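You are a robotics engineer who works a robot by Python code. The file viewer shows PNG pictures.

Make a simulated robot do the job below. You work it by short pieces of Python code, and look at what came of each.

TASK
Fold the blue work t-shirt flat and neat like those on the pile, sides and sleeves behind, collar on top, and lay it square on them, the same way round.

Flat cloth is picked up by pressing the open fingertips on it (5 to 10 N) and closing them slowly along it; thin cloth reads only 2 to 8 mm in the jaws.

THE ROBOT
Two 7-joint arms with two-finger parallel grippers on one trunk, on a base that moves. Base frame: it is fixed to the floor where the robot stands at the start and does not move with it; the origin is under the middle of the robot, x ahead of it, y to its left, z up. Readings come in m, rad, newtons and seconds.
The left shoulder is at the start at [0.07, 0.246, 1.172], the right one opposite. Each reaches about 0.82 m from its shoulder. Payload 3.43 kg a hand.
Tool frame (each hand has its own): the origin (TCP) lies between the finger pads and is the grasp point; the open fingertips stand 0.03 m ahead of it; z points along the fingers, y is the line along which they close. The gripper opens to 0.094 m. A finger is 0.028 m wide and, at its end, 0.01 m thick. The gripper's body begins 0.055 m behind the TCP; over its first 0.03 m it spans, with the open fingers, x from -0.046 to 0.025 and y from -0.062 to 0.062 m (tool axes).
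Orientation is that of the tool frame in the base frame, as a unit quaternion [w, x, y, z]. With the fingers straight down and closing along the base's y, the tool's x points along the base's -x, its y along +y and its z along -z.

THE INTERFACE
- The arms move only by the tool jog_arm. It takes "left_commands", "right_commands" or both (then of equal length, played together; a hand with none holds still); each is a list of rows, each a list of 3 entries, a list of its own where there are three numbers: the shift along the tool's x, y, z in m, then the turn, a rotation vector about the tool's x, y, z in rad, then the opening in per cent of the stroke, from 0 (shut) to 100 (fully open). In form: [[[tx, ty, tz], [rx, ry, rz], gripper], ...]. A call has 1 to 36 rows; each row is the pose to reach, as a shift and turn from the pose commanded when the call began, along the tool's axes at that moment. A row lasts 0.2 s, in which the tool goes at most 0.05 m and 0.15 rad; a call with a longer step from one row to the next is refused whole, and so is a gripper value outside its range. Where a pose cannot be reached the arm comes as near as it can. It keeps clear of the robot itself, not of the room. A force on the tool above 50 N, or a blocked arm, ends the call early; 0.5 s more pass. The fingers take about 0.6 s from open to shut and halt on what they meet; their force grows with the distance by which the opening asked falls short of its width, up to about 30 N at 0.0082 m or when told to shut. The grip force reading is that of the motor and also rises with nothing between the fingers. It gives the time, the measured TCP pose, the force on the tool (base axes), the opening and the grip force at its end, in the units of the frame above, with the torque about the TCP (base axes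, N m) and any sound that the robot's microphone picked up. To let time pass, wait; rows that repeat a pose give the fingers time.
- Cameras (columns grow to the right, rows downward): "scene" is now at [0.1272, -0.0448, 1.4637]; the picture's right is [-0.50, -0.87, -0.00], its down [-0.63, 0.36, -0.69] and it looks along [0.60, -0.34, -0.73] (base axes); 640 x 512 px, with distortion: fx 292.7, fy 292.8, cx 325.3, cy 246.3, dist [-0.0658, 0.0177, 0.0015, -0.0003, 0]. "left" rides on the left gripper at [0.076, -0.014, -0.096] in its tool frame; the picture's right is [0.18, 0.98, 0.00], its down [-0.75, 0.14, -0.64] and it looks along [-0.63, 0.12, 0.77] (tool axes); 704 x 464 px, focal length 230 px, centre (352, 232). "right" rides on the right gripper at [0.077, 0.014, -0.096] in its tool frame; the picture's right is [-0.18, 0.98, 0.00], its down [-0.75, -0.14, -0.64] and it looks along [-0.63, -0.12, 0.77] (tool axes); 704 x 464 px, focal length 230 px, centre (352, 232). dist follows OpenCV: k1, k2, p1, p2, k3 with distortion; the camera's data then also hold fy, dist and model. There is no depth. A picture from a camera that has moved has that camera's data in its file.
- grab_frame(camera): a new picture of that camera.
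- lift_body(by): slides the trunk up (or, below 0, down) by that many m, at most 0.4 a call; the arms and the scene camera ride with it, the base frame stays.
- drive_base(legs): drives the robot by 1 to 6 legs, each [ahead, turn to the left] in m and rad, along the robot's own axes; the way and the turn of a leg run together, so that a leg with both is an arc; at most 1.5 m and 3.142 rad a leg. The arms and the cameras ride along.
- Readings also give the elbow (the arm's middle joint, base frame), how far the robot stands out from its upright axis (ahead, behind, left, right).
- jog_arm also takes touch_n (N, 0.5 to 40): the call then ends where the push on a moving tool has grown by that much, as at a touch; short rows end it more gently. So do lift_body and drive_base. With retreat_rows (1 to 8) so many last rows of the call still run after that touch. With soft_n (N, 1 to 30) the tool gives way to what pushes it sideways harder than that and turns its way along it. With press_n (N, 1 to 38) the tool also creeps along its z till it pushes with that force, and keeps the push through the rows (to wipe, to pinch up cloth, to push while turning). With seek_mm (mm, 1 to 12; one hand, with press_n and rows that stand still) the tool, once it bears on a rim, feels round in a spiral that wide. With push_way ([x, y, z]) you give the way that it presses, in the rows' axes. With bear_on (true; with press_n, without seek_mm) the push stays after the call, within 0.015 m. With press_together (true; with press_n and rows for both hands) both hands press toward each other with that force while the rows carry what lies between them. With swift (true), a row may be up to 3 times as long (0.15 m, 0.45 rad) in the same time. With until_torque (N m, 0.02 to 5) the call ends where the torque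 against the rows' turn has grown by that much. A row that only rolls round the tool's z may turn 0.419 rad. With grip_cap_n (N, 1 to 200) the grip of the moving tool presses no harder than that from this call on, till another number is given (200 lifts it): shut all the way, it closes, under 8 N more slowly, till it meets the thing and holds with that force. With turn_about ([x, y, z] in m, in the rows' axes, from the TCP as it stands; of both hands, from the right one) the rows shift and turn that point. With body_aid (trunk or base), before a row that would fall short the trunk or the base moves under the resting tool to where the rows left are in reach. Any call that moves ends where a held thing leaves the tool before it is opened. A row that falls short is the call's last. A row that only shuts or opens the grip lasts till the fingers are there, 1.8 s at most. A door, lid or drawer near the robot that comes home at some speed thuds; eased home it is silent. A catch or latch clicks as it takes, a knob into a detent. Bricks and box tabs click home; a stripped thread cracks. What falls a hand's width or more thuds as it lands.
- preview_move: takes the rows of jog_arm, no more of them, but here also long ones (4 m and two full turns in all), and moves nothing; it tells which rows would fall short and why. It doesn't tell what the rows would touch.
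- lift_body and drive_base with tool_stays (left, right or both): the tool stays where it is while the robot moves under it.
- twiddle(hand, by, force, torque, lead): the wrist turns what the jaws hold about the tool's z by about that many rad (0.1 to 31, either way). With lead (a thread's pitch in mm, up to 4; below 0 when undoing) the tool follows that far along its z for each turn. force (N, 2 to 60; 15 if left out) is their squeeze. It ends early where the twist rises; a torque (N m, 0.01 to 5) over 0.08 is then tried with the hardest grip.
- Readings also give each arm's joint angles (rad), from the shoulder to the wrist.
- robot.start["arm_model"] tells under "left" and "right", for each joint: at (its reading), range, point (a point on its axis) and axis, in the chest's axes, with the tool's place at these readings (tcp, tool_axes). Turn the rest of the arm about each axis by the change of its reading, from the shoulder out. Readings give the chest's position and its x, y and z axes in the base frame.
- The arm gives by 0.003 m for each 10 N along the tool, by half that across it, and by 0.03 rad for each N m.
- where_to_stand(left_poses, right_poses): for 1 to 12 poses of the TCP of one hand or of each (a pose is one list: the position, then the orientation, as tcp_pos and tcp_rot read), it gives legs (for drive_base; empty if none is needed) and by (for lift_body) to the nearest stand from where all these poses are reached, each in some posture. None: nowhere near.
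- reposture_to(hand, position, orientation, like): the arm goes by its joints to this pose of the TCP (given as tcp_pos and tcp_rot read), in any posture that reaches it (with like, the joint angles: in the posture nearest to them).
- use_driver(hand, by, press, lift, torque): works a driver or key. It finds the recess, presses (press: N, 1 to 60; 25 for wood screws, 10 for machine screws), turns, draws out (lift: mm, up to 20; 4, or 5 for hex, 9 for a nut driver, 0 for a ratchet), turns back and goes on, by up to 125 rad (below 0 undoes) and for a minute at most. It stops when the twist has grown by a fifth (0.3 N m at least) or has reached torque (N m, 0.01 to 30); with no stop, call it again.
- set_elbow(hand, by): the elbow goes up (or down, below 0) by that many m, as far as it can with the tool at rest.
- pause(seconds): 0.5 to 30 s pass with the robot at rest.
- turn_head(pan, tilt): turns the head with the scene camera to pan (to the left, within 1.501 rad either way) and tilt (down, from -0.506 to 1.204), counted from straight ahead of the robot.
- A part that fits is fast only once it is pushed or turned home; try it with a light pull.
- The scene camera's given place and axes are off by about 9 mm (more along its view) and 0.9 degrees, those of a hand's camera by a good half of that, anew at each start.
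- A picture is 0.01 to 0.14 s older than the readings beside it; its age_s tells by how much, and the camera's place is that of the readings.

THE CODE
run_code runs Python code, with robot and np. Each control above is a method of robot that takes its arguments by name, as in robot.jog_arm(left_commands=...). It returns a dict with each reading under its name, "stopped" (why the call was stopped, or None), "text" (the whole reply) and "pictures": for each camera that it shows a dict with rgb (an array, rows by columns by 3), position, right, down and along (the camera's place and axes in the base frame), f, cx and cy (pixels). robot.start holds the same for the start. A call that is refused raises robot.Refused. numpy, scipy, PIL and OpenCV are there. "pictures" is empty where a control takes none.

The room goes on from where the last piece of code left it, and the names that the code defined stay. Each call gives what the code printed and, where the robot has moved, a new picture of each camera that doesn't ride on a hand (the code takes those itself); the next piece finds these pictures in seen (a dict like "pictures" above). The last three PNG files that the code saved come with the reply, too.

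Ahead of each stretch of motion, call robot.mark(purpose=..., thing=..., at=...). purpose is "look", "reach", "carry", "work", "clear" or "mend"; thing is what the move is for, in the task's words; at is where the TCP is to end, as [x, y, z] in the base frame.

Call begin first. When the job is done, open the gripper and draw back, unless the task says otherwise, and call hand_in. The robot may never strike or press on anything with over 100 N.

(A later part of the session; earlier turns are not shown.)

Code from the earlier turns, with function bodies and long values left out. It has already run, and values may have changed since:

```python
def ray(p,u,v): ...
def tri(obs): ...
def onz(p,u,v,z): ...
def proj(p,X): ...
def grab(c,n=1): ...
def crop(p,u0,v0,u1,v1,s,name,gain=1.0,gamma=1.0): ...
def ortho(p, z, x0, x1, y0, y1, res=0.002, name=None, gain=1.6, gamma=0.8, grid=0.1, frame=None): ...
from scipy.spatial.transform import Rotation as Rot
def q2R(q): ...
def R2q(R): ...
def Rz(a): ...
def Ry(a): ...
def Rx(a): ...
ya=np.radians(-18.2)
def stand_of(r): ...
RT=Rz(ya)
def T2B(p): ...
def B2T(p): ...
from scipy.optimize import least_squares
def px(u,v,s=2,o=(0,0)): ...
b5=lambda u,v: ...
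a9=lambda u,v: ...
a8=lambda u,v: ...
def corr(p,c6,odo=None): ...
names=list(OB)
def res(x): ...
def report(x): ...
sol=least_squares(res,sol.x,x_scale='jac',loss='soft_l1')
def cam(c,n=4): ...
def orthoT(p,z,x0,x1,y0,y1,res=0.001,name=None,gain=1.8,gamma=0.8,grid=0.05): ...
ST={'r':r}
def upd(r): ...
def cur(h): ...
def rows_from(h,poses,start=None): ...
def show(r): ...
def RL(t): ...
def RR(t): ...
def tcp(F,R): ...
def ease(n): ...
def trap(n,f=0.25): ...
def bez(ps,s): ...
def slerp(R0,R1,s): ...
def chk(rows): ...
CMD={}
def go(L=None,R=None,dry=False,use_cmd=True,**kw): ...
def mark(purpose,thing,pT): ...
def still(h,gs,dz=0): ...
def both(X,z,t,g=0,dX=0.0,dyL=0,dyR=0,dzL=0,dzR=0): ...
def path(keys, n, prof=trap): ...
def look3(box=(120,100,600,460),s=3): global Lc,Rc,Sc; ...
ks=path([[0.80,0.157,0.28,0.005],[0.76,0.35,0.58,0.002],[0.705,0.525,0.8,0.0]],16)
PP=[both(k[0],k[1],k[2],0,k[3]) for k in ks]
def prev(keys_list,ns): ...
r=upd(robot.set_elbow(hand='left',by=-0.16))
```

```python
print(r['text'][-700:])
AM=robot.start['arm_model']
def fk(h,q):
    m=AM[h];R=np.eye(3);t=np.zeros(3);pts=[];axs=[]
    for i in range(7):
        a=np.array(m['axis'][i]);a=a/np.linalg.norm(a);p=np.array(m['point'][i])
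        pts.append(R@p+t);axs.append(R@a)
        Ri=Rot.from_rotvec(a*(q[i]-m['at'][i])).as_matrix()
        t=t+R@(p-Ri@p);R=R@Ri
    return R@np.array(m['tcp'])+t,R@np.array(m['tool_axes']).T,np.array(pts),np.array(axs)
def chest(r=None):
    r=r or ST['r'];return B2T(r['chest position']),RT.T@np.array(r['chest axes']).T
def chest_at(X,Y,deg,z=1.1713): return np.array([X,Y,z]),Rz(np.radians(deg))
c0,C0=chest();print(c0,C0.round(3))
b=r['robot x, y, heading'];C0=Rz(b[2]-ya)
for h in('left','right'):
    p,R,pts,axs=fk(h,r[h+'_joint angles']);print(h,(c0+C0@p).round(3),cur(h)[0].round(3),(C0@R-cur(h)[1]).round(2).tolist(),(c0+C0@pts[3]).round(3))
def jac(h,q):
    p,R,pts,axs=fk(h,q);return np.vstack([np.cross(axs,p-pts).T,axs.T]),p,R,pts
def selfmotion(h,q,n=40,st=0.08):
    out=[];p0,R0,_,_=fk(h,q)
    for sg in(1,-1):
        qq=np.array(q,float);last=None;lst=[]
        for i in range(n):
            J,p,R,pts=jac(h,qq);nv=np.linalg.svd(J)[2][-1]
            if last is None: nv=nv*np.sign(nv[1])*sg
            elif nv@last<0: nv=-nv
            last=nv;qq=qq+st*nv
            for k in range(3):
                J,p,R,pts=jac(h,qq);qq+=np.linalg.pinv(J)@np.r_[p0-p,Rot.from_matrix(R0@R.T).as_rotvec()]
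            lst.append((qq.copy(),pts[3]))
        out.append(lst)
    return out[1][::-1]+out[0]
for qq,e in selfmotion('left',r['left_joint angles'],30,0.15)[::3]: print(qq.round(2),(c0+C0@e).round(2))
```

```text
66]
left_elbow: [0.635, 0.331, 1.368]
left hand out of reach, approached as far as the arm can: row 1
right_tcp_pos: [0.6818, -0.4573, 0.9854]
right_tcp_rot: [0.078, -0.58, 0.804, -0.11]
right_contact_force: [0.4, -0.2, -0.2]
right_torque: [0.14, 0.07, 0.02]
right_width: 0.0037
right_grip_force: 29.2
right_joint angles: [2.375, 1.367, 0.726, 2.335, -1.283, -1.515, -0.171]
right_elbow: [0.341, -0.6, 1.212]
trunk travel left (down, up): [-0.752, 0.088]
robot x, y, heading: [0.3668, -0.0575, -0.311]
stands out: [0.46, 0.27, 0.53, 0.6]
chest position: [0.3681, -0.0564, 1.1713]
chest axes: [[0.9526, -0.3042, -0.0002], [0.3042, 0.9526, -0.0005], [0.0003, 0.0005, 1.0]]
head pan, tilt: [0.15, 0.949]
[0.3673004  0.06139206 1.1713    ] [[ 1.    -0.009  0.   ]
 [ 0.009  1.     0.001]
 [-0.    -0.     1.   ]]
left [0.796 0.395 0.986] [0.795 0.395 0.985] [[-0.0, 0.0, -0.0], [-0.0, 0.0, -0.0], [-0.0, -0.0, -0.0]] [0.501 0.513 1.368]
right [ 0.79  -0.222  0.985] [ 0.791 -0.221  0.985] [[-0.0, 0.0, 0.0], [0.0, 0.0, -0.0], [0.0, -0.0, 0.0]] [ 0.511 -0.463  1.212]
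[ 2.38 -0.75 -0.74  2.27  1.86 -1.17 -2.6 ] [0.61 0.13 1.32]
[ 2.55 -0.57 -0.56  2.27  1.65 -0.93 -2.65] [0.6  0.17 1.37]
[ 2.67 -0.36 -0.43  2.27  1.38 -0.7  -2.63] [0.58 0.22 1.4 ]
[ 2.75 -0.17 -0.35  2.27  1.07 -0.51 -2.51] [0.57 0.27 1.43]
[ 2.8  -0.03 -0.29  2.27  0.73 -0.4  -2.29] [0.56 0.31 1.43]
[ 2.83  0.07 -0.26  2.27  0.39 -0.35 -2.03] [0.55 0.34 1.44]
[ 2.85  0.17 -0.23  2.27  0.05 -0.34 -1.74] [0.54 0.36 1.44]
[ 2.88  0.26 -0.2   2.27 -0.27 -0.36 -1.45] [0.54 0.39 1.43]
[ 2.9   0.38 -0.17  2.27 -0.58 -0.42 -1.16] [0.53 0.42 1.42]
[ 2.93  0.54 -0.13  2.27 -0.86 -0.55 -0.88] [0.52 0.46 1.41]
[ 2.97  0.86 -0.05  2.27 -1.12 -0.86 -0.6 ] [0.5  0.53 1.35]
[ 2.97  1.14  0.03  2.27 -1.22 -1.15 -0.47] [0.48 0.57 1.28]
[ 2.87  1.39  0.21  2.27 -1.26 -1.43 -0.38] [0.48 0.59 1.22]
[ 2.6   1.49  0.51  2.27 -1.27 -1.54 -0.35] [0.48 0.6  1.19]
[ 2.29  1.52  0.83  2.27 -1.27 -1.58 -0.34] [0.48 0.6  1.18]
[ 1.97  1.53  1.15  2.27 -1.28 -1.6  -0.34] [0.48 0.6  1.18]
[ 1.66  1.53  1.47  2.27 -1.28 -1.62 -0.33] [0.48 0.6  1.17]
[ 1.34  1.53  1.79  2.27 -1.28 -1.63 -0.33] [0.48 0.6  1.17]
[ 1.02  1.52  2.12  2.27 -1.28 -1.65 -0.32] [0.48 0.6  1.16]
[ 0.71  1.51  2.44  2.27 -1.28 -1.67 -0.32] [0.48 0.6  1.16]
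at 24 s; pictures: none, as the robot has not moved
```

```python
def ik(h,q,pT,RT_,ch):
    c,C=ch;p0=C.T@(np.array(pT)-c);R0=C.T@RT_;qq=np.array(q,float)
    for k in range(60):
        J,p,R,pts=jac(h,qq);e=np.r_[p0-p,Rot.from_matrix(R0@R.T).as_rotvec()]
        if np.linalg.norm(e)<1e-5: break
        d=J.T@np.linalg.solve(J@J.T+1e-4*np.eye(6),e);qq+=d*min(1,0.3/np.abs(d).max())
    return qq,np.linalg.norm(e)
for X,z,t,cz in [(0.80,0.157,0.28,1.255),(0.86,0.22,0.35,1.1713),(0.88,0.24,0.5,1.1713),(0.90,0.26,0.5,1.1713),(0.86,0.22,0.5,1.255),(0.84,0.2,0.4,1.1713)]:
    ch=(np.array([c0[0],c0[1],cz]),C0);a,b_=both(X,z,t)
    q,e=ik('left',r['left_joint angles'],a[0],a[1],ch)
    sm=selfmotion('left',q,20,0.12)
    print(X,z,t,cz,q.round(2),'max q1',max(s[0][0] for s in sm).round(2))
```

```text
0.8 0.157 0.28 1.255 [ 2.65  0.7  -0.07  2.24 -1.5  -0.5  -0.4 ] max q1 2.66
0.86 0.22 0.35 1.1713 [ 2.95  0.76  0.07  2.1  -0.9  -0.89 -0.74] max q1 2.95
0.88 0.24 0.5 1.1713 [ 3.    0.76  0.04  2.14 -1.06 -0.75 -0.68] max q1 3.01
0.9 0.26 0.5 1.1713 [ 2.96  0.75  0.12  2.04 -0.97 -0.82 -0.73] max q1 2.97
0.86 0.22 0.5 1.255 [ 2.78  0.68 -0.06  2.22 -1.65 -0.43 -0.27] max q1 2.78
0.84 0.2 0.4 1.1713 [ 3.01  0.76 -0.03  2.23 -1.08 -0.76 -0.66] max q1 3.02
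at 24 s; pictures: none, as the robot has not moved
```

```python
r=upd(robot.lift_body(by=0.075,tool_stays='both'));show(r)
r=upd(robot.set_elbow(hand='left',by=-0.17));show(r)
CMD['left']=cur('left');CMD['right']=cur('right')
for Xm,tm,Xt,tt in [(0.80,0.45,0.72,0.6),(0.82,0.45,0.74,0.6),(0.82,0.5,0.76,0.7),(0.83,0.55,0.78,0.8)]:
    print(Xm,tm,Xt,tt,prev([[[0.80,0.157,0.28,0.005],[Xm,0.34,tm,0.002],[Xt,0.525,tt,0.0]],[[Xt,0.525,tt,0],[Xt+0.28,0.235,0.6,0]],[[Xt+0.28,0.235,0.6,0],[Xt+0.04,0.02,0.78,0]]],[14,11,11]))
```

```text
t 25.6 stopped None
left T [0.7951 0.3947 0.9847] z [ 0.27 -0.   -0.96] x [-0.  1. -0.] F [-0.7 -0.  -0.4] w 0.0072 g 5.6 q [2.686, 0.744, -0.056, 2.234, -1.414, -0.557, -0.468] el [0.55 0.51 1.42]
right T [ 0.7903 -0.2219  0.9847] z [ 0.27 -0.   -0.96] x [-0. -1.  0.] F [ 0.5  0.6 -0.1] w 0.0037 g 29.2 q [2.196, 1.309, 0.654, 2.3, -1.553, -1.292, -0.164] el [ 0.53 -0.46  1.28]
base T [0.366 0.06 ] 0.4 chest z 1.2441
t 27.6 stopped None
left T [0.7953 0.3945 0.9856] z [ 0.27 -0.   -0.96] x [-0.    1.   -0.01] F [-0.5 -0.2 -0.6] w 0.0072 g 5.3 q [2.208, 1.456, 0.658, 2.234, -1.531, -1.311, -0.374] el [0.49 0.59 1.26]
right T [ 0.7903 -0.2218  0.9855] z [ 0.27 -0.   -0.96] x [-0. -1.  0.] F [0.5 0.5 0.1] w 0.0037 g 29.2 q [2.192, 1.307, 0.653, 2.299, -1.559, -1.285, -0.164] el [ 0.53 -0.46  1.28]
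base T [0.366 0.06 ] 0.4 chest z 1.2464
0.8 0.45 0.72 0.6 left hand would fall short: row 34, 35, 36 (row 34: joint 5 at its end (1 is at the shoulder); short by 0.035 m and 0.017 rad; another posture of the arm reaches the last pose; with body_aid the robot looks for a place from which the rows are in reach)
right hand would fall short: row 34, 35, 36 (row 34: joint 5 at its end (1 is at the shoulder); short by 0.032 m and 0.017 rad; another posture of the arm reaches the last pose; with body_aid the robot looks for a place from which the rows are in reach)
0.82 0.45 0.74 0.6 left hand would fall short: row 34, 35, 36 (row 34: joint 5 at its end (1 is at the shoulder); short by 0.023 m and 0.017 rad; another posture of the arm reaches the last pose; with body_aid the robot looks for a place from which the rows are in reach)
right hand would fall short: row 34, 35, 36 (row 34: joint 5 at its end (1 is at the shoulder); short by 0.021 m and 0.017 rad; another posture of the arm reaches the last pose; with body_aid the robot looks for a place from which the rows are in reach)
0.82 0.5 0.76 0.7 left hand would fall short: row 34, 35, 36 (row 34: joint 5 at its end (1 is at the shoulder); short by 0.018 m and 0.017 rad; another posture of the arm reaches the last pose; with body_aid the robot looks for a place from which the rows are in reach)
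right hand would fall short: row 34, 35, 36 (row 34: joint 5 at its end (1 is at the shoulder); short by 0.011 m and 0.0 rad; another posture of the arm reaches the last pose; with body_aid the robot looks for a place from which the rows are in reach)
0.83 0.55 0.78 0.8 left hand would fall short: row 34, 35, 36 (row 34: joint 5 at its end (1 is at the shoulder); short by 0.008 m and 0.0 rad; another posture of the arm reaches the last pose; with body_aid the robot looks for a place from which the rows are in reach)
right hand would fall short: row 35, 36 (row 35: joint 5 at its end (1 is at the shoulder); short by 0.02 m and 0.017 rad; another posture of the arm reaches the last pose; with body_aid the robot looks for a place from which the rows are in reach)
at 28 s; pictures: scene
```

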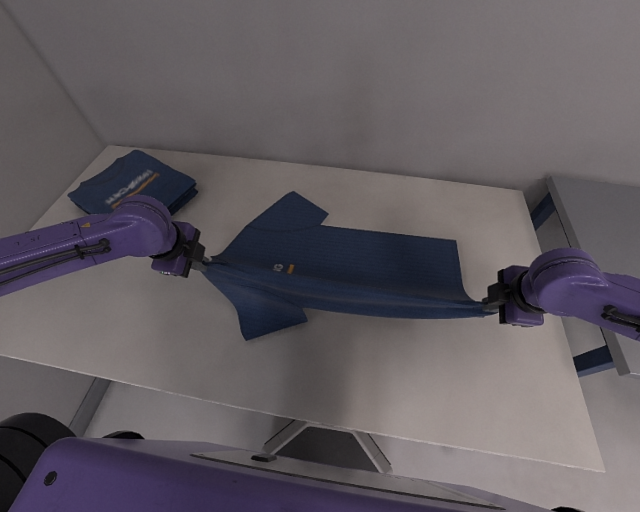

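```python
for Xm,tm,Xt,tt,te in [(0.80,0.45,0.72,0.6,0.55),(0.82,0.45,0.74,0.6,0.6),(0.82,0.5,0.76,0.6,0.65),(0.82,0.5,0.76,0.6,0.6),(0.83,0.55,0.78,0.7,0.68)]:
    print(Xm,tm,Xt,tt,te,prev([[[0.80,0.157,0.28,0.005],[Xm,0.34,tm,0.002],[Xt,0.525,tt,0.0]],[[Xt,0.525,tt,0],[Xt+0.28,0.235,0.6,0]],[[Xt+0.28,0.235,0.6,0],[Xt+0.03,0.02,te,0]]],[14,11,11]))
ch=chest();a,b_=both(0.78,0.02,0.78)
q,e=ik('right',r['right_joint angles'],b_[0],b_[1],ch)
for qq,e in selfmotion('right',q,30,0.15)[::4]: print(qq.round(2),(ch[0]+ch[1]@e).round(2))
```

```text
0.8 0.45 0.72 0.6 0.55 every row is in reach
0.82 0.45 0.74 0.6 0.6 every row is in reach
0.82 0.5 0.76 0.6 0.65 every row is in reach
0.82 0.5 0.76 0.6 0.6 every row is in reach
0.83 0.55 0.78 0.7 0.68 every row is in reach
[ 0.87 -1.1  -1.29  2.23 -2.59 -1.34  3.32] [0.55 0.06 1.14]
[ 1.25 -1.   -0.89  2.23 -2.61 -1.38  3.13] [0.6  0.05 1.17]
[ 1.56 -0.77 -0.54  2.23 -2.66 -1.41  2.86] [0.66 0.01 1.22]
[ 1.75 -0.42 -0.3   2.23 -2.75 -1.43  2.5 ] [ 0.71 -0.07  1.27]
[ 1.83 -0.02 -0.13  2.23 -2.85 -1.4   2.1 ] [ 0.73 -0.18  1.29]
[ 1.86  0.38  0.    2.23 -2.95 -1.33  1.69] [ 0.71 -0.29  1.3 ]
[ 1.83  0.76  0.16  2.23 -3.03 -1.24  1.28] [ 0.65 -0.38  1.27]
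[ 1.67  1.1   0.41  2.23 -3.08 -1.15  0.91] [ 0.59 -0.44  1.23]
[ 1.24  1.3   0.89  2.23 -3.09 -1.08  0.62] [ 0.53 -0.46  1.2 ]
[ 0.84  1.35  1.32  2.23 -3.09 -1.06  0.49] [ 0.5  -0.46  1.18]
[ 0.44  1.35  1.75  2.23 -3.09 -1.03  0.39] [ 0.48 -0.46  1.17]
[ 0.03  1.32  2.17  2.23 -3.08 -1.01  0.27] [ 0.46 -0.46  1.15]
[-0.33  1.2   2.58  2.23 -3.06 -0.98  0.07] [ 0.43 -0.45  1.12]
[-0.57  0.93  2.88  2.23 -3.01 -0.93 -0.28] [ 0.37 -0.41  1.08]
[-0.65  0.59  3.06  2.23 -2.91 -0.91 -0.72] [ 0.32 -0.35  1.04]
at 28 s; pictures: scene
```

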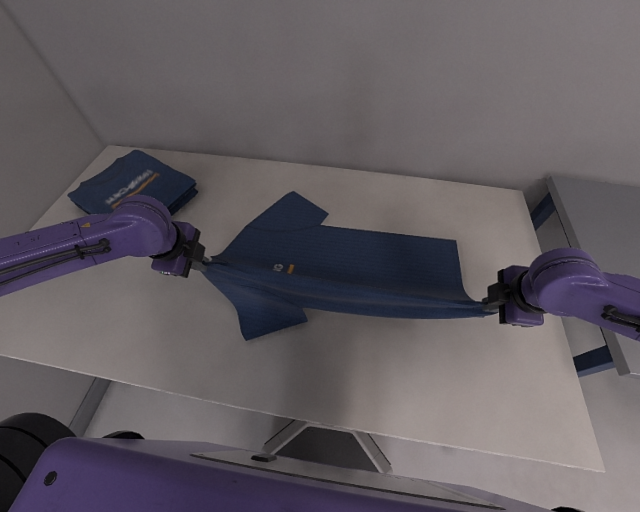

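```python
ks=path([[0.80,0.157,0.28,0.005],[0.80,0.34,0.45,0.002],[0.74,0.525,0.6,0.0]],16)
PP=[both(k[0],k[1],k[2],0,k[3]) for k in ks]
mark('work','blue work t-shirt',PP[-1][0][0])
r=go([a for a,b in PP],[b for a,b in PP])
look3((0,0,640,512),2)
```

```text
steps {'left_commands': (np.float64(0.0321), 0.03), 'right_commands': (np.float64(0.032), 0.03)}
t 31.8 stopped None
left T [0.7236 0.393  1.3496] z [ 0.56  0.   -0.83] x [0. 1. 0.] F [-0.1  0.4 -1.7] w 0.007 g 5.3 q [2.669, 1.499, 1.431, 2.236, -0.469, -2.304, 0.028] el [0.46 0.59 1.29]
right T [ 0.7216 -0.2218  1.3494] z [ 0.57  0.   -0.82] x [ 0. -1.  0.] F [ 0.3 -0.1  0.3] w 0.0037 g 29.5 q [2.7, 1.395, 1.417, 2.286, -0.461, -2.238, 0.154] el [ 0.48 -0.46  1.32]
base T [0.366 0.06 ] 0.4 chest z 1.246
at 34 s; pictures: scene, b.png, c.png, a.png
```

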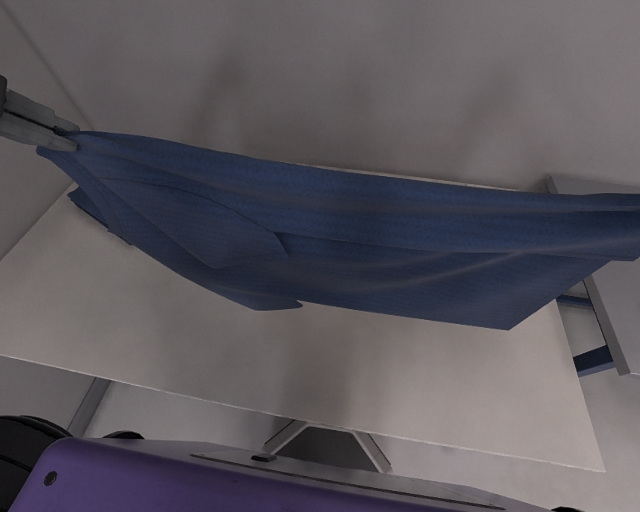

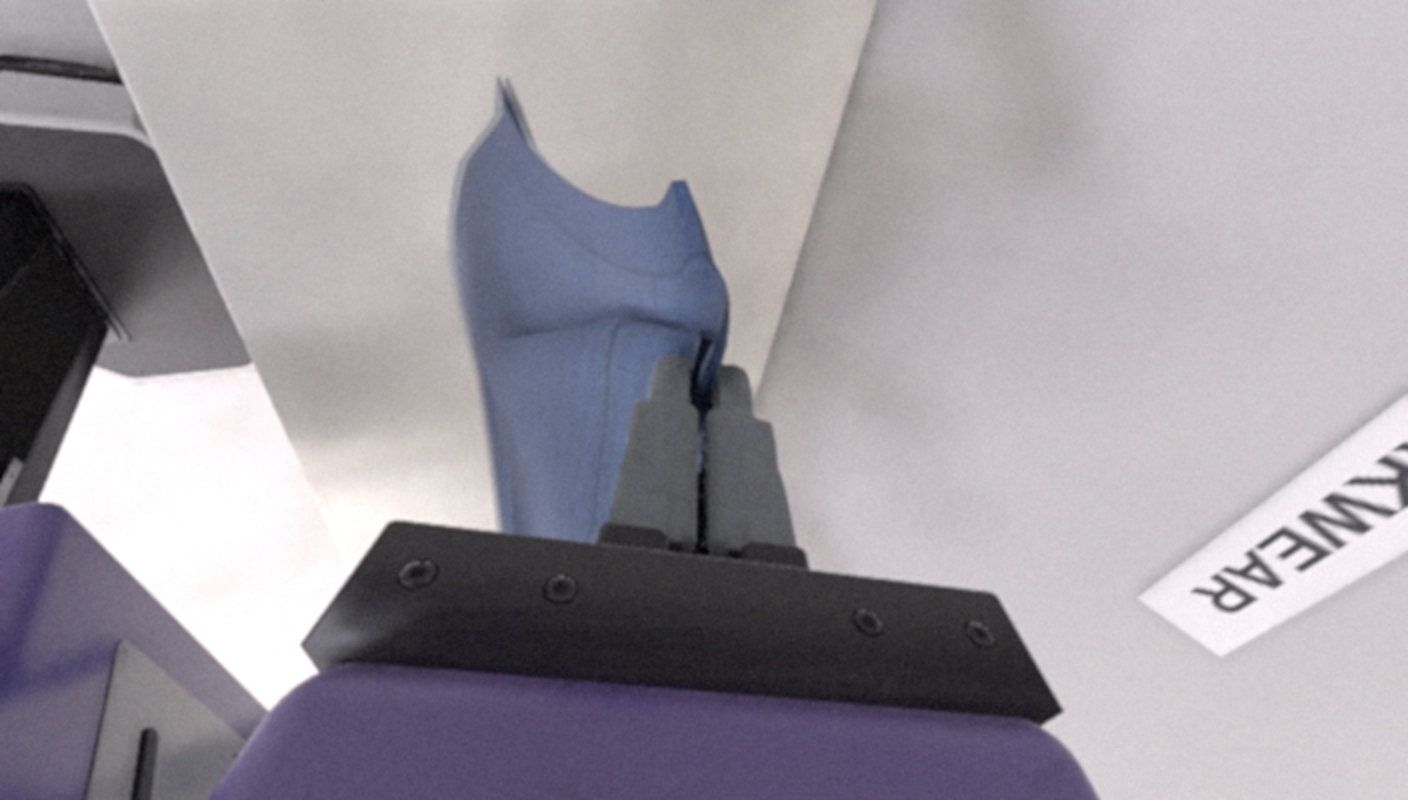

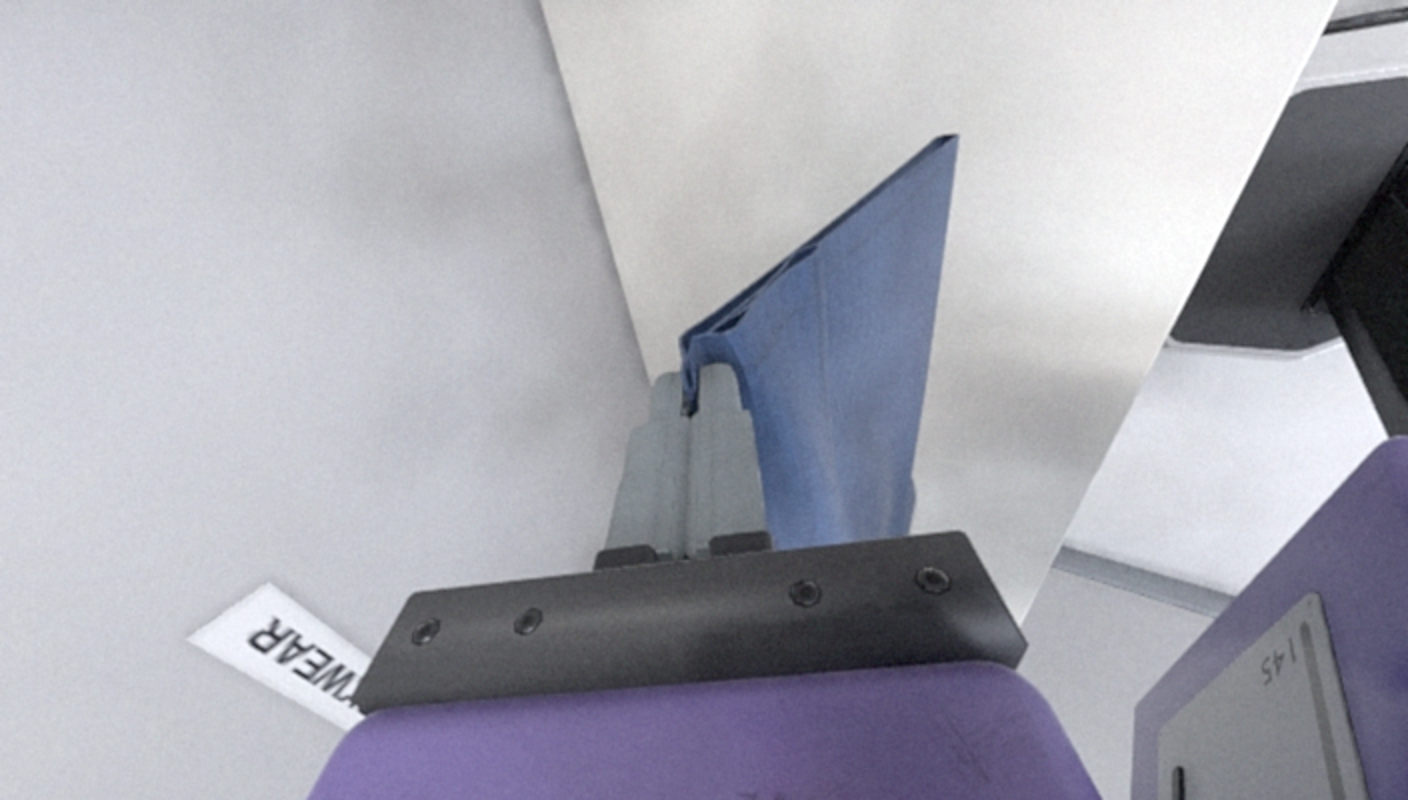

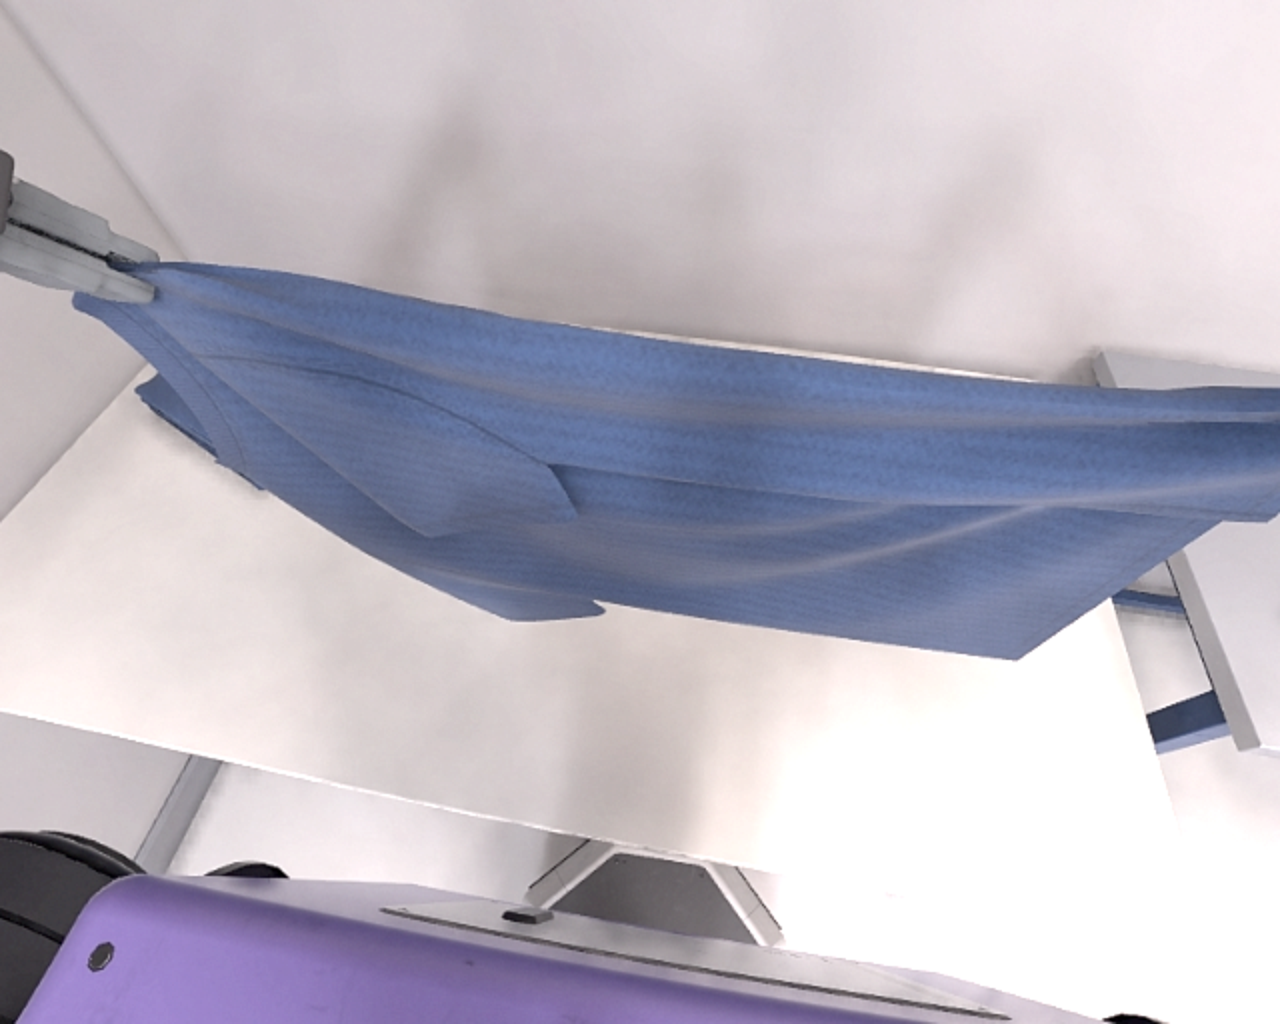

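```python
def res2(x): return np.r_[res(x),(x[21]-0.7995)/0.0008]
sol=least_squares(res2,sol.x,x_scale='jac',loss='soft_l1')
x=sol.x;CC=x[:18].reshape(3,6);print(CC.round(4),x[18:22].round(4))
PT={n:B2T(X) for n,X in zip(names,x[22:].reshape(-1,3))}
for n in names: print(n,PT[n].round(3))
Sc=cam('scene');Lc=cam('left');Rc=cam('right')
crop(Sc,20,110,340,330,4,'a.png',2.2,0.8);crop(Rc,300,40,520,290,4,'c.png',2,0.8);crop(Sc,320,160,640,350,4,'b.png',2.2,0.8)
```

```text
[[ 0.0014 -0.0049  0.026  -0.0187  0.0073  0.0064]
 [ 0.0027 -0.001  -0.004   0.0043  0.0059 -0.0006]
 [ 0.0005 -0.0011 -0.0078  0.0007 -0.0039 -0.0012]] [-5.000e-04 -8.000e-04  1.200e-03  7.993e-01]
slN_tip [0.575 0.286 0.801]
slN_low [0.657 0.15  0.801]
pitN [0.702 0.169 0.801]
hemN [ 0.698 -0.247  0.801]
hemF [ 1.193 -0.256  0.801]
pitF [1.202 0.16  0.801]
slF_low [1.25  0.142 0.801]
slF_tip [1.335 0.272 0.802]
neckN [0.88  0.454 0.8  ]
neckF [1.034 0.451 0.801]
barN [0.86  0.222 0.802]
barF [1.049 0.221 0.801]
tFL [1.363 1.096 0.8  ]
tFR [ 1.342 -0.504  0.799]
tNR [ 0.544 -0.488  0.799]
tNL [0.565 1.095 0.799]
pCN [1.042 1.004 0.852]
pCF [1.292 0.899 0.85 ]
pFN [0.92  0.713 0.848]
pFF [1.161 0.604 0.853]
pbarN [1.011 0.818 0.853]
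pbarF [1.173 0.742 0.854]
pneckN [1.109 1.009 0.84 ]
pneckF [1.25  0.957 0.838]
pbotFN [0.912 0.721 0.808]
pbotFF [1.153 0.607 0.809]
at 34 s; pictures: a.png, c.png, b.png
```

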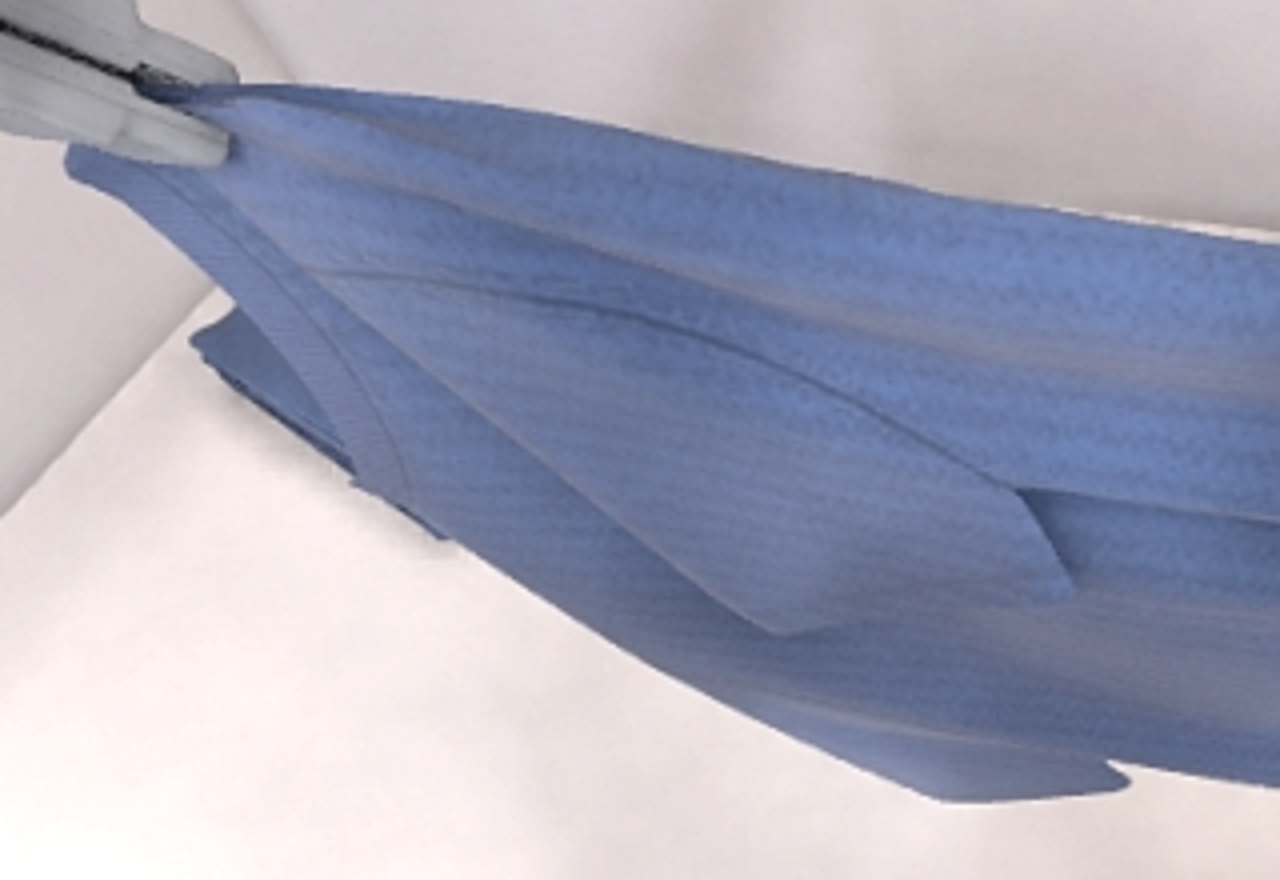

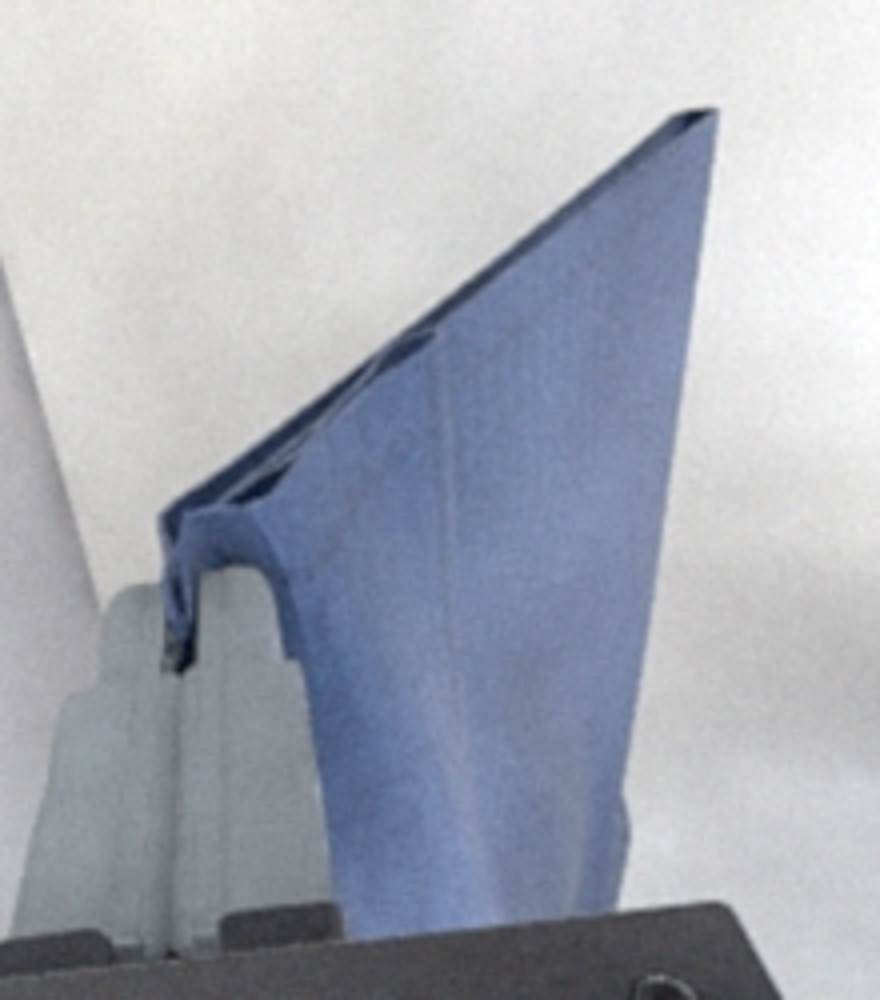

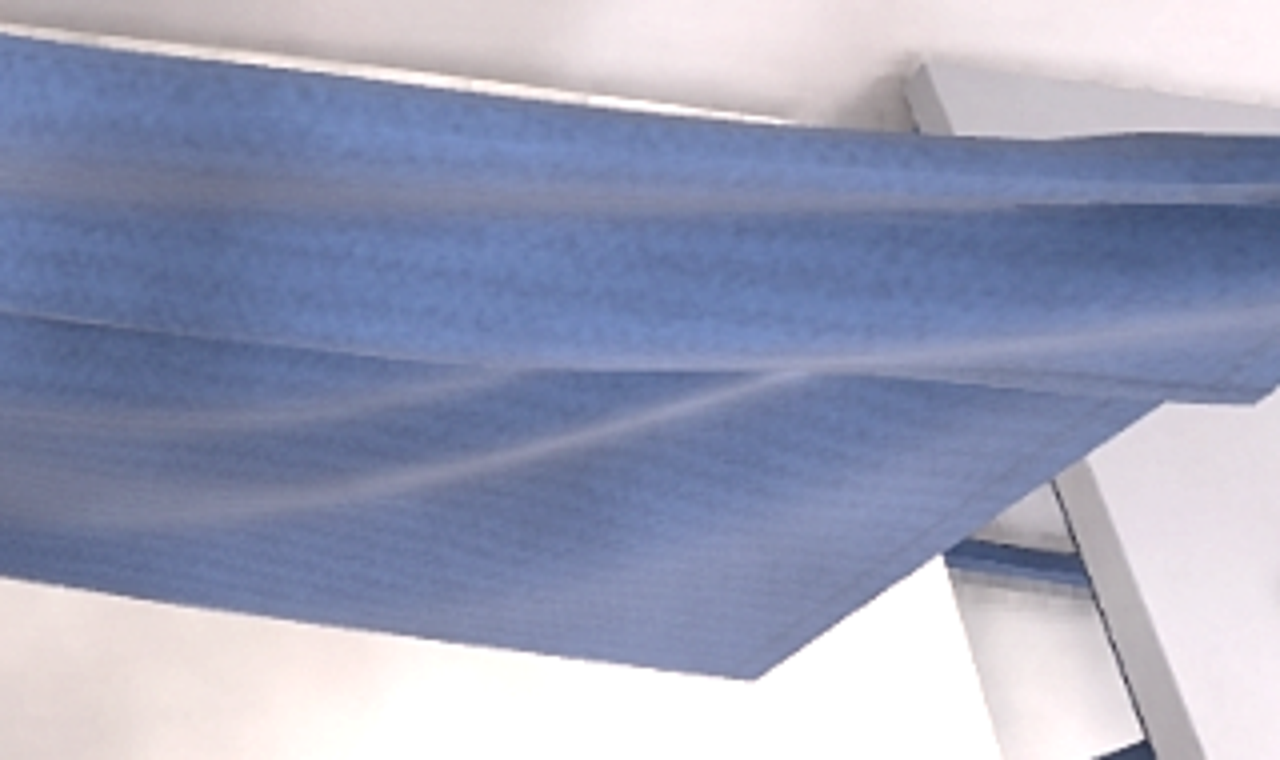

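```python
def triT(obs):
    X,e=tri(obs);return B2T(X).round(3),e
def onX(p,u,v,X):
    o,d=ray(p,u,v);o=B2T(o);d=B2T(d);return (o+d*(X-o[0])/d[0]).round(3)
def onY(p,u,v,Y):
    o,d=ray(p,u,v);o=B2T(o);d=B2T(d);return (o+d*(Y-o[1])/d[1]).round(3)
print('hem far corner',triT([(Sc,*px(755,682,4,(320,160))),(Rc,*px(718,110,4,(300,40)))]))
print('flap hem corner',triT([(Sc,*px(1255,404,4,(320,160))),(Rc,*px(438,333,4,(300,40)))]))
for nm,uv,Y in [('far tip',(945,802),0.272),('far low',(1131,782),0.142),('far pit',(1105,762),0.16),('near tip',(780,636),0.286),('near pit',(1015,488),0.169),('neckF',(352,483),0.451),('neckN',(66,175),0.454)]:
    print(nm,onX(Sc,*px(*uv,4,(20,110)),0.74),onY(Sc,*px(*uv,4,(20,110)),Y))
print('top mid',onX(Sc,*px(640,338),0.745))
```

```text
hem far corner (array([ 0.741, -0.24 ,  0.98 ]), [0.0015, 0.0015])
flap hem corner (array([ 0.733, -0.247,  1.242]), [0.0014, 0.0014])
far tip [0.74  0.263 0.897] [0.751 0.272 0.868]
far low [0.74  0.154 0.963] [0.706 0.142 1.046]
far pit [0.74  0.165 0.983] [0.727 0.16  1.015]
near tip [0.74  0.303 1.068] [0.723 0.286 1.102]
near pit [0.74  0.178 1.199] [0.72  0.169 1.227]
neckF [0.74  0.461 1.149] [0.734 0.451 1.158]
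neckN [0.74  0.456 1.3  ] [0.739 0.454 1.301]
top mid [0.745 0.115 1.31 ]
at 34 s; pictures: none, as the robot has not moved
```

```python
YL,YR=0.3945,-0.2245
ks=path([[0.74,0.525,0.6,0],[0.765,0.48,0.6,0],[0.89,0.36,0.6,0],[1.012,0.243,0.6,0]],20)
PP=[both(k[0],k[1],k[2],0,k[3]) for k in ks]
mark('work','blue work t-shirt',PP[-1][0][0])
r=go([a for a,b in PP],[b for a,b in PP])
look3((120,100,600,420),3)
```

```text
steps {'left_commands': (np.float64(0.0267), 0), 'right_commands': (np.float64(0.0267), 0)}
t 38.0 stopped None
left T [0.9952 0.3941 1.0672] z [ 0.56  0.   -0.83] x [0. 1. 0.] F [-1.  -0.  -0.7] w 0.007 g 4.9 q [1.927, 1.042, 1.058, 1.681, -1.546, -1.021, -0.55] el [0.6  0.55 1.29]
right T [ 0.995  -0.2244  1.0688] z [ 0.57  0.   -0.82] x [ 0. -1. -0.] F [0.4 0.1 0.5] w 0.0037 g 29.3 q [1.88, 0.998, 1.127, 1.735, -1.606, -1.094, -0.384] el [ 0.62 -0.41  1.29]
base T [0.366 0.06 ] 0.4 chest z 1.2468
at 39 s; pictures: scene, b.png, c.png, a.png
```

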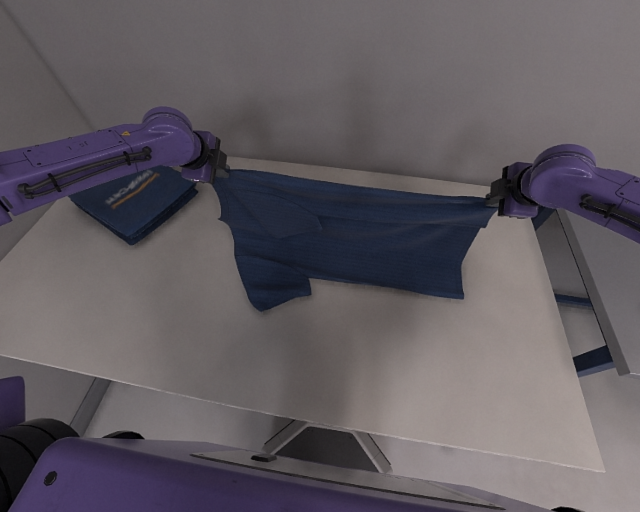

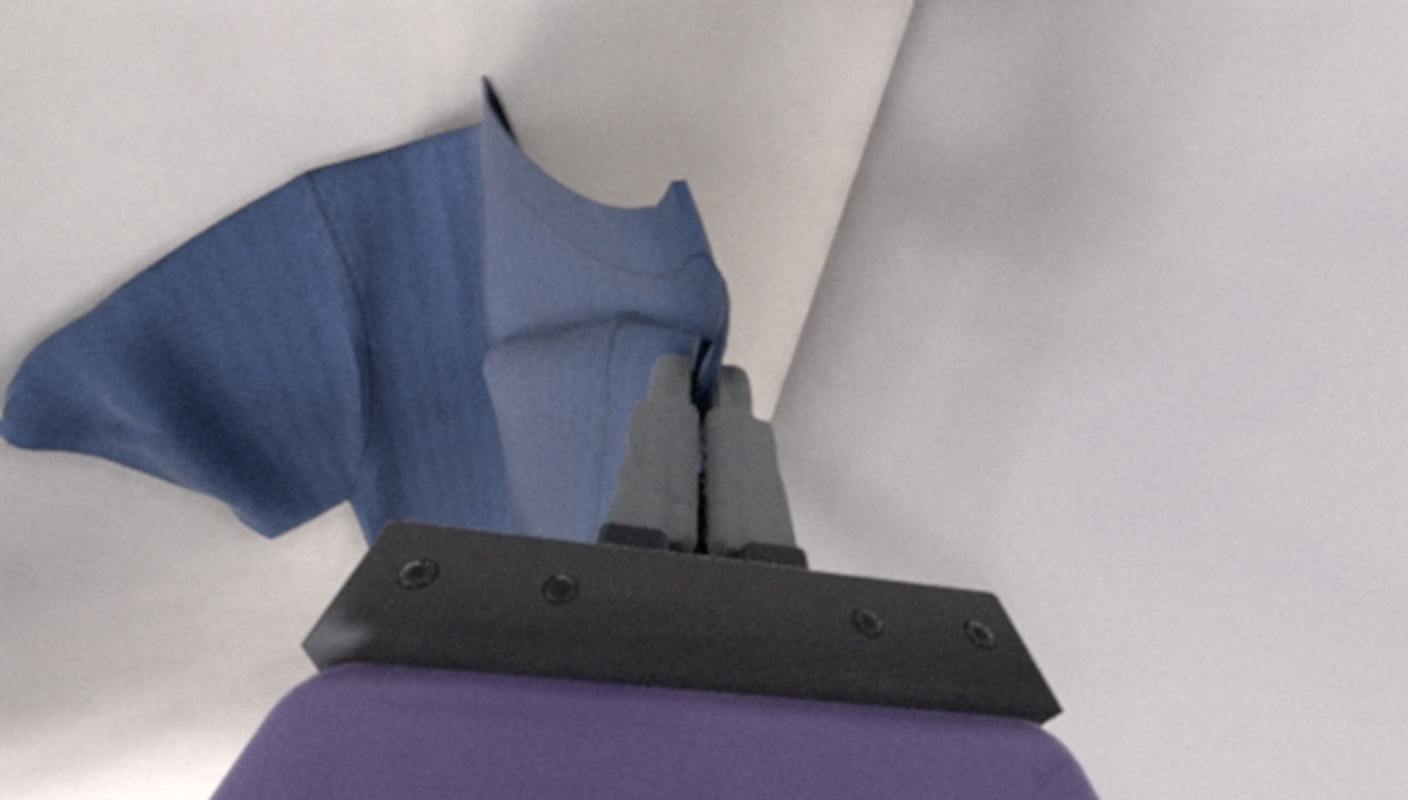

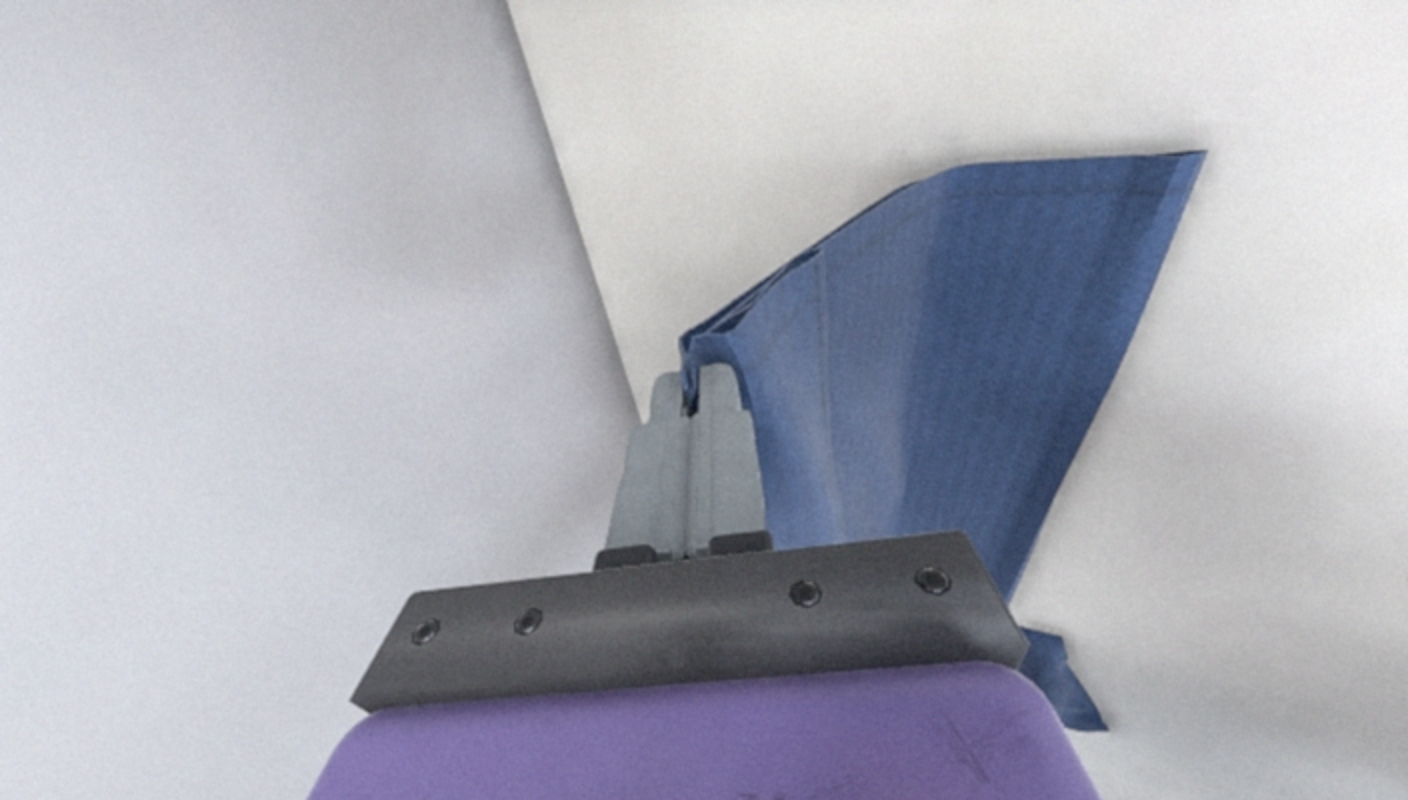

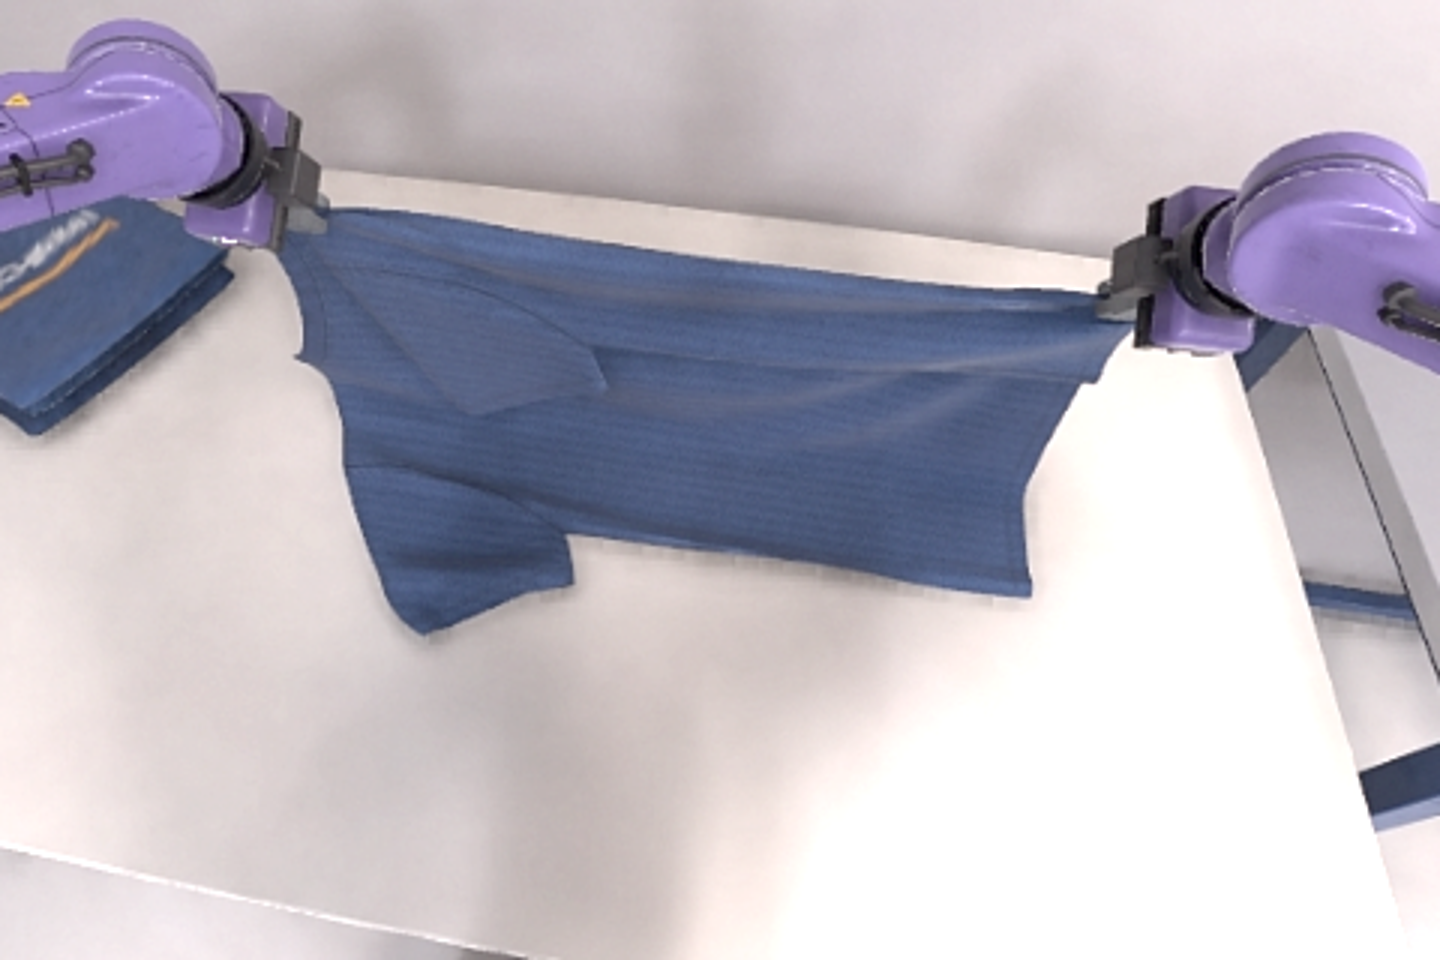

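```python
def onzT(p,u,v,z): return B2T(onz(p,u,v,z)).round(3)
o=(120,100)
print('hem corner',triT([(Sc,*px(1031,597,3,o)),(Rc,*px(1207,151))]))
print('pit',triT([(Sc,*px(568,533,3,o)),(Lc,*px(350,498))]))
print('low',triT([(Sc,*px(574,585,3,o)),(Lc,*px(272,539)),(Rc,*px(1061,635))]))
print('tip',triT([(Sc,*px(424,635,3,o)),(Lc,*px(0,432)),(Rc,*px(1108,730))]))
print('shoulder seam',triT([(Sc,*px(345,467,3,o)),(Lc,*px(308,172))]))
print('neckF',triT([(Sc,*px(294,357,3,o)),(Lc,*px(484,76))]))
print('near tip',onX(Sc,*px(475,416,3,o),1.0),onY(Sc,*px(475,416,3,o),0.29))
orthoT(Sc,0.802,0.6,1.2,-0.35,0.55,0.001,'a.png');
```

```text
hem corner (array([ 0.886, -0.24 ,  0.803]), [0.0008, 0.0008])
pit (array([0.892, 0.176, 0.797]), [0.0004, 0.0004])
low (array([0.841, 0.16 , 0.801]), [0.0013, 0.0021, 0.0027])
tip (array([0.773, 0.278, 0.806]), [0.0008, 0.0004, 0.0006])
shoulder seam (array([0.929, 0.401, 0.799]), [0.0001, 0.0001])
neckF (array([1.003, 0.459, 0.868]), [0.0004, 0.0004])
near tip [1.    0.288 0.81 ] [1.005 0.29  0.803]
at 39 s; pictures: a.png
```

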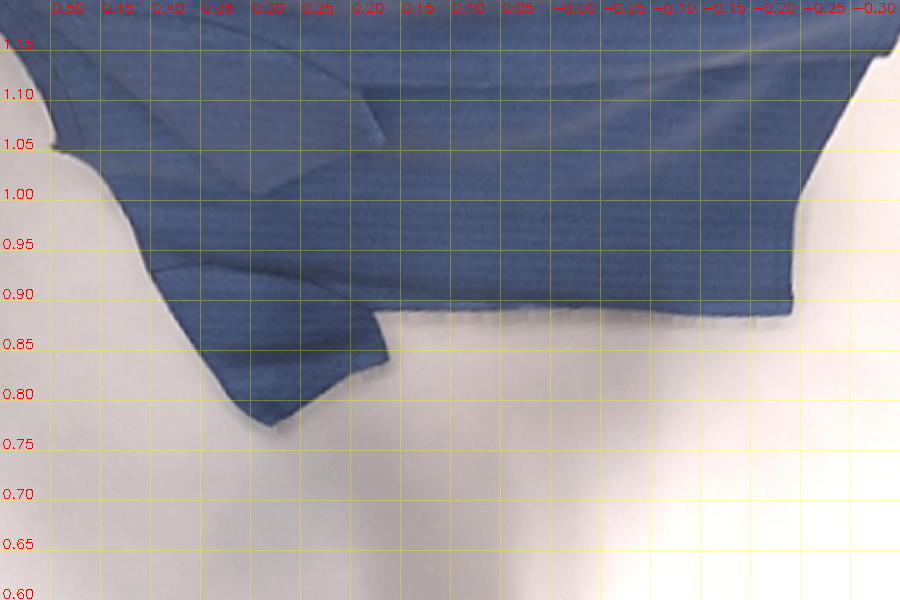

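```python
ks=path([[1.012,0.243,0.6,0],[0.945,0.2,0.6,0],[0.865,0.135,0.6,0],[0.773,0.028,0.6,0]],18)
PP=[both(k[0],k[1],k[2],0,k[3]) for k in ks]
mark('work','blue work t-shirt',PP[-1][0][0])
r=go([a for a,b in PP],[b for a,b in PP])
look3((120,160,600,420),3)
orthoT(Sc,0.808,0.6,1.2,-0.35,0.55,0.0008,'a.png',gain=2.2);
```

```text
steps {'left_commands': (np.float64(0.024), 0), 'right_commands': (np.float64(0.024), 0)}
t 42.9 stopped None
left T [0.7557 0.3949 0.8525] z [ 0.56 -0.   -0.83] x [0.01 1.   0.  ] F [-0.8  0.4 -0.5] w 0.007 g 5.0 q [1.56, 1.464, 0.723, 2.231, -2.747, -0.841, 0.155] el [0.48 0.59 1.22]
right T [ 0.7564 -0.225   0.8521] z [ 0.57 -0.   -0.82] x [ 0. -1.  0.] F [0.8 0.1 1. ] w 0.0037 g 29.6 q [1.4, 1.344, 0.859, 2.274, -2.742, -1.016, 0.342] el [ 0.52 -0.46  1.21]
base T [0.366 0.06 ] 0.4 chest z 1.246
at 43 s; pictures: scene, b.png, c.png, a.png
```

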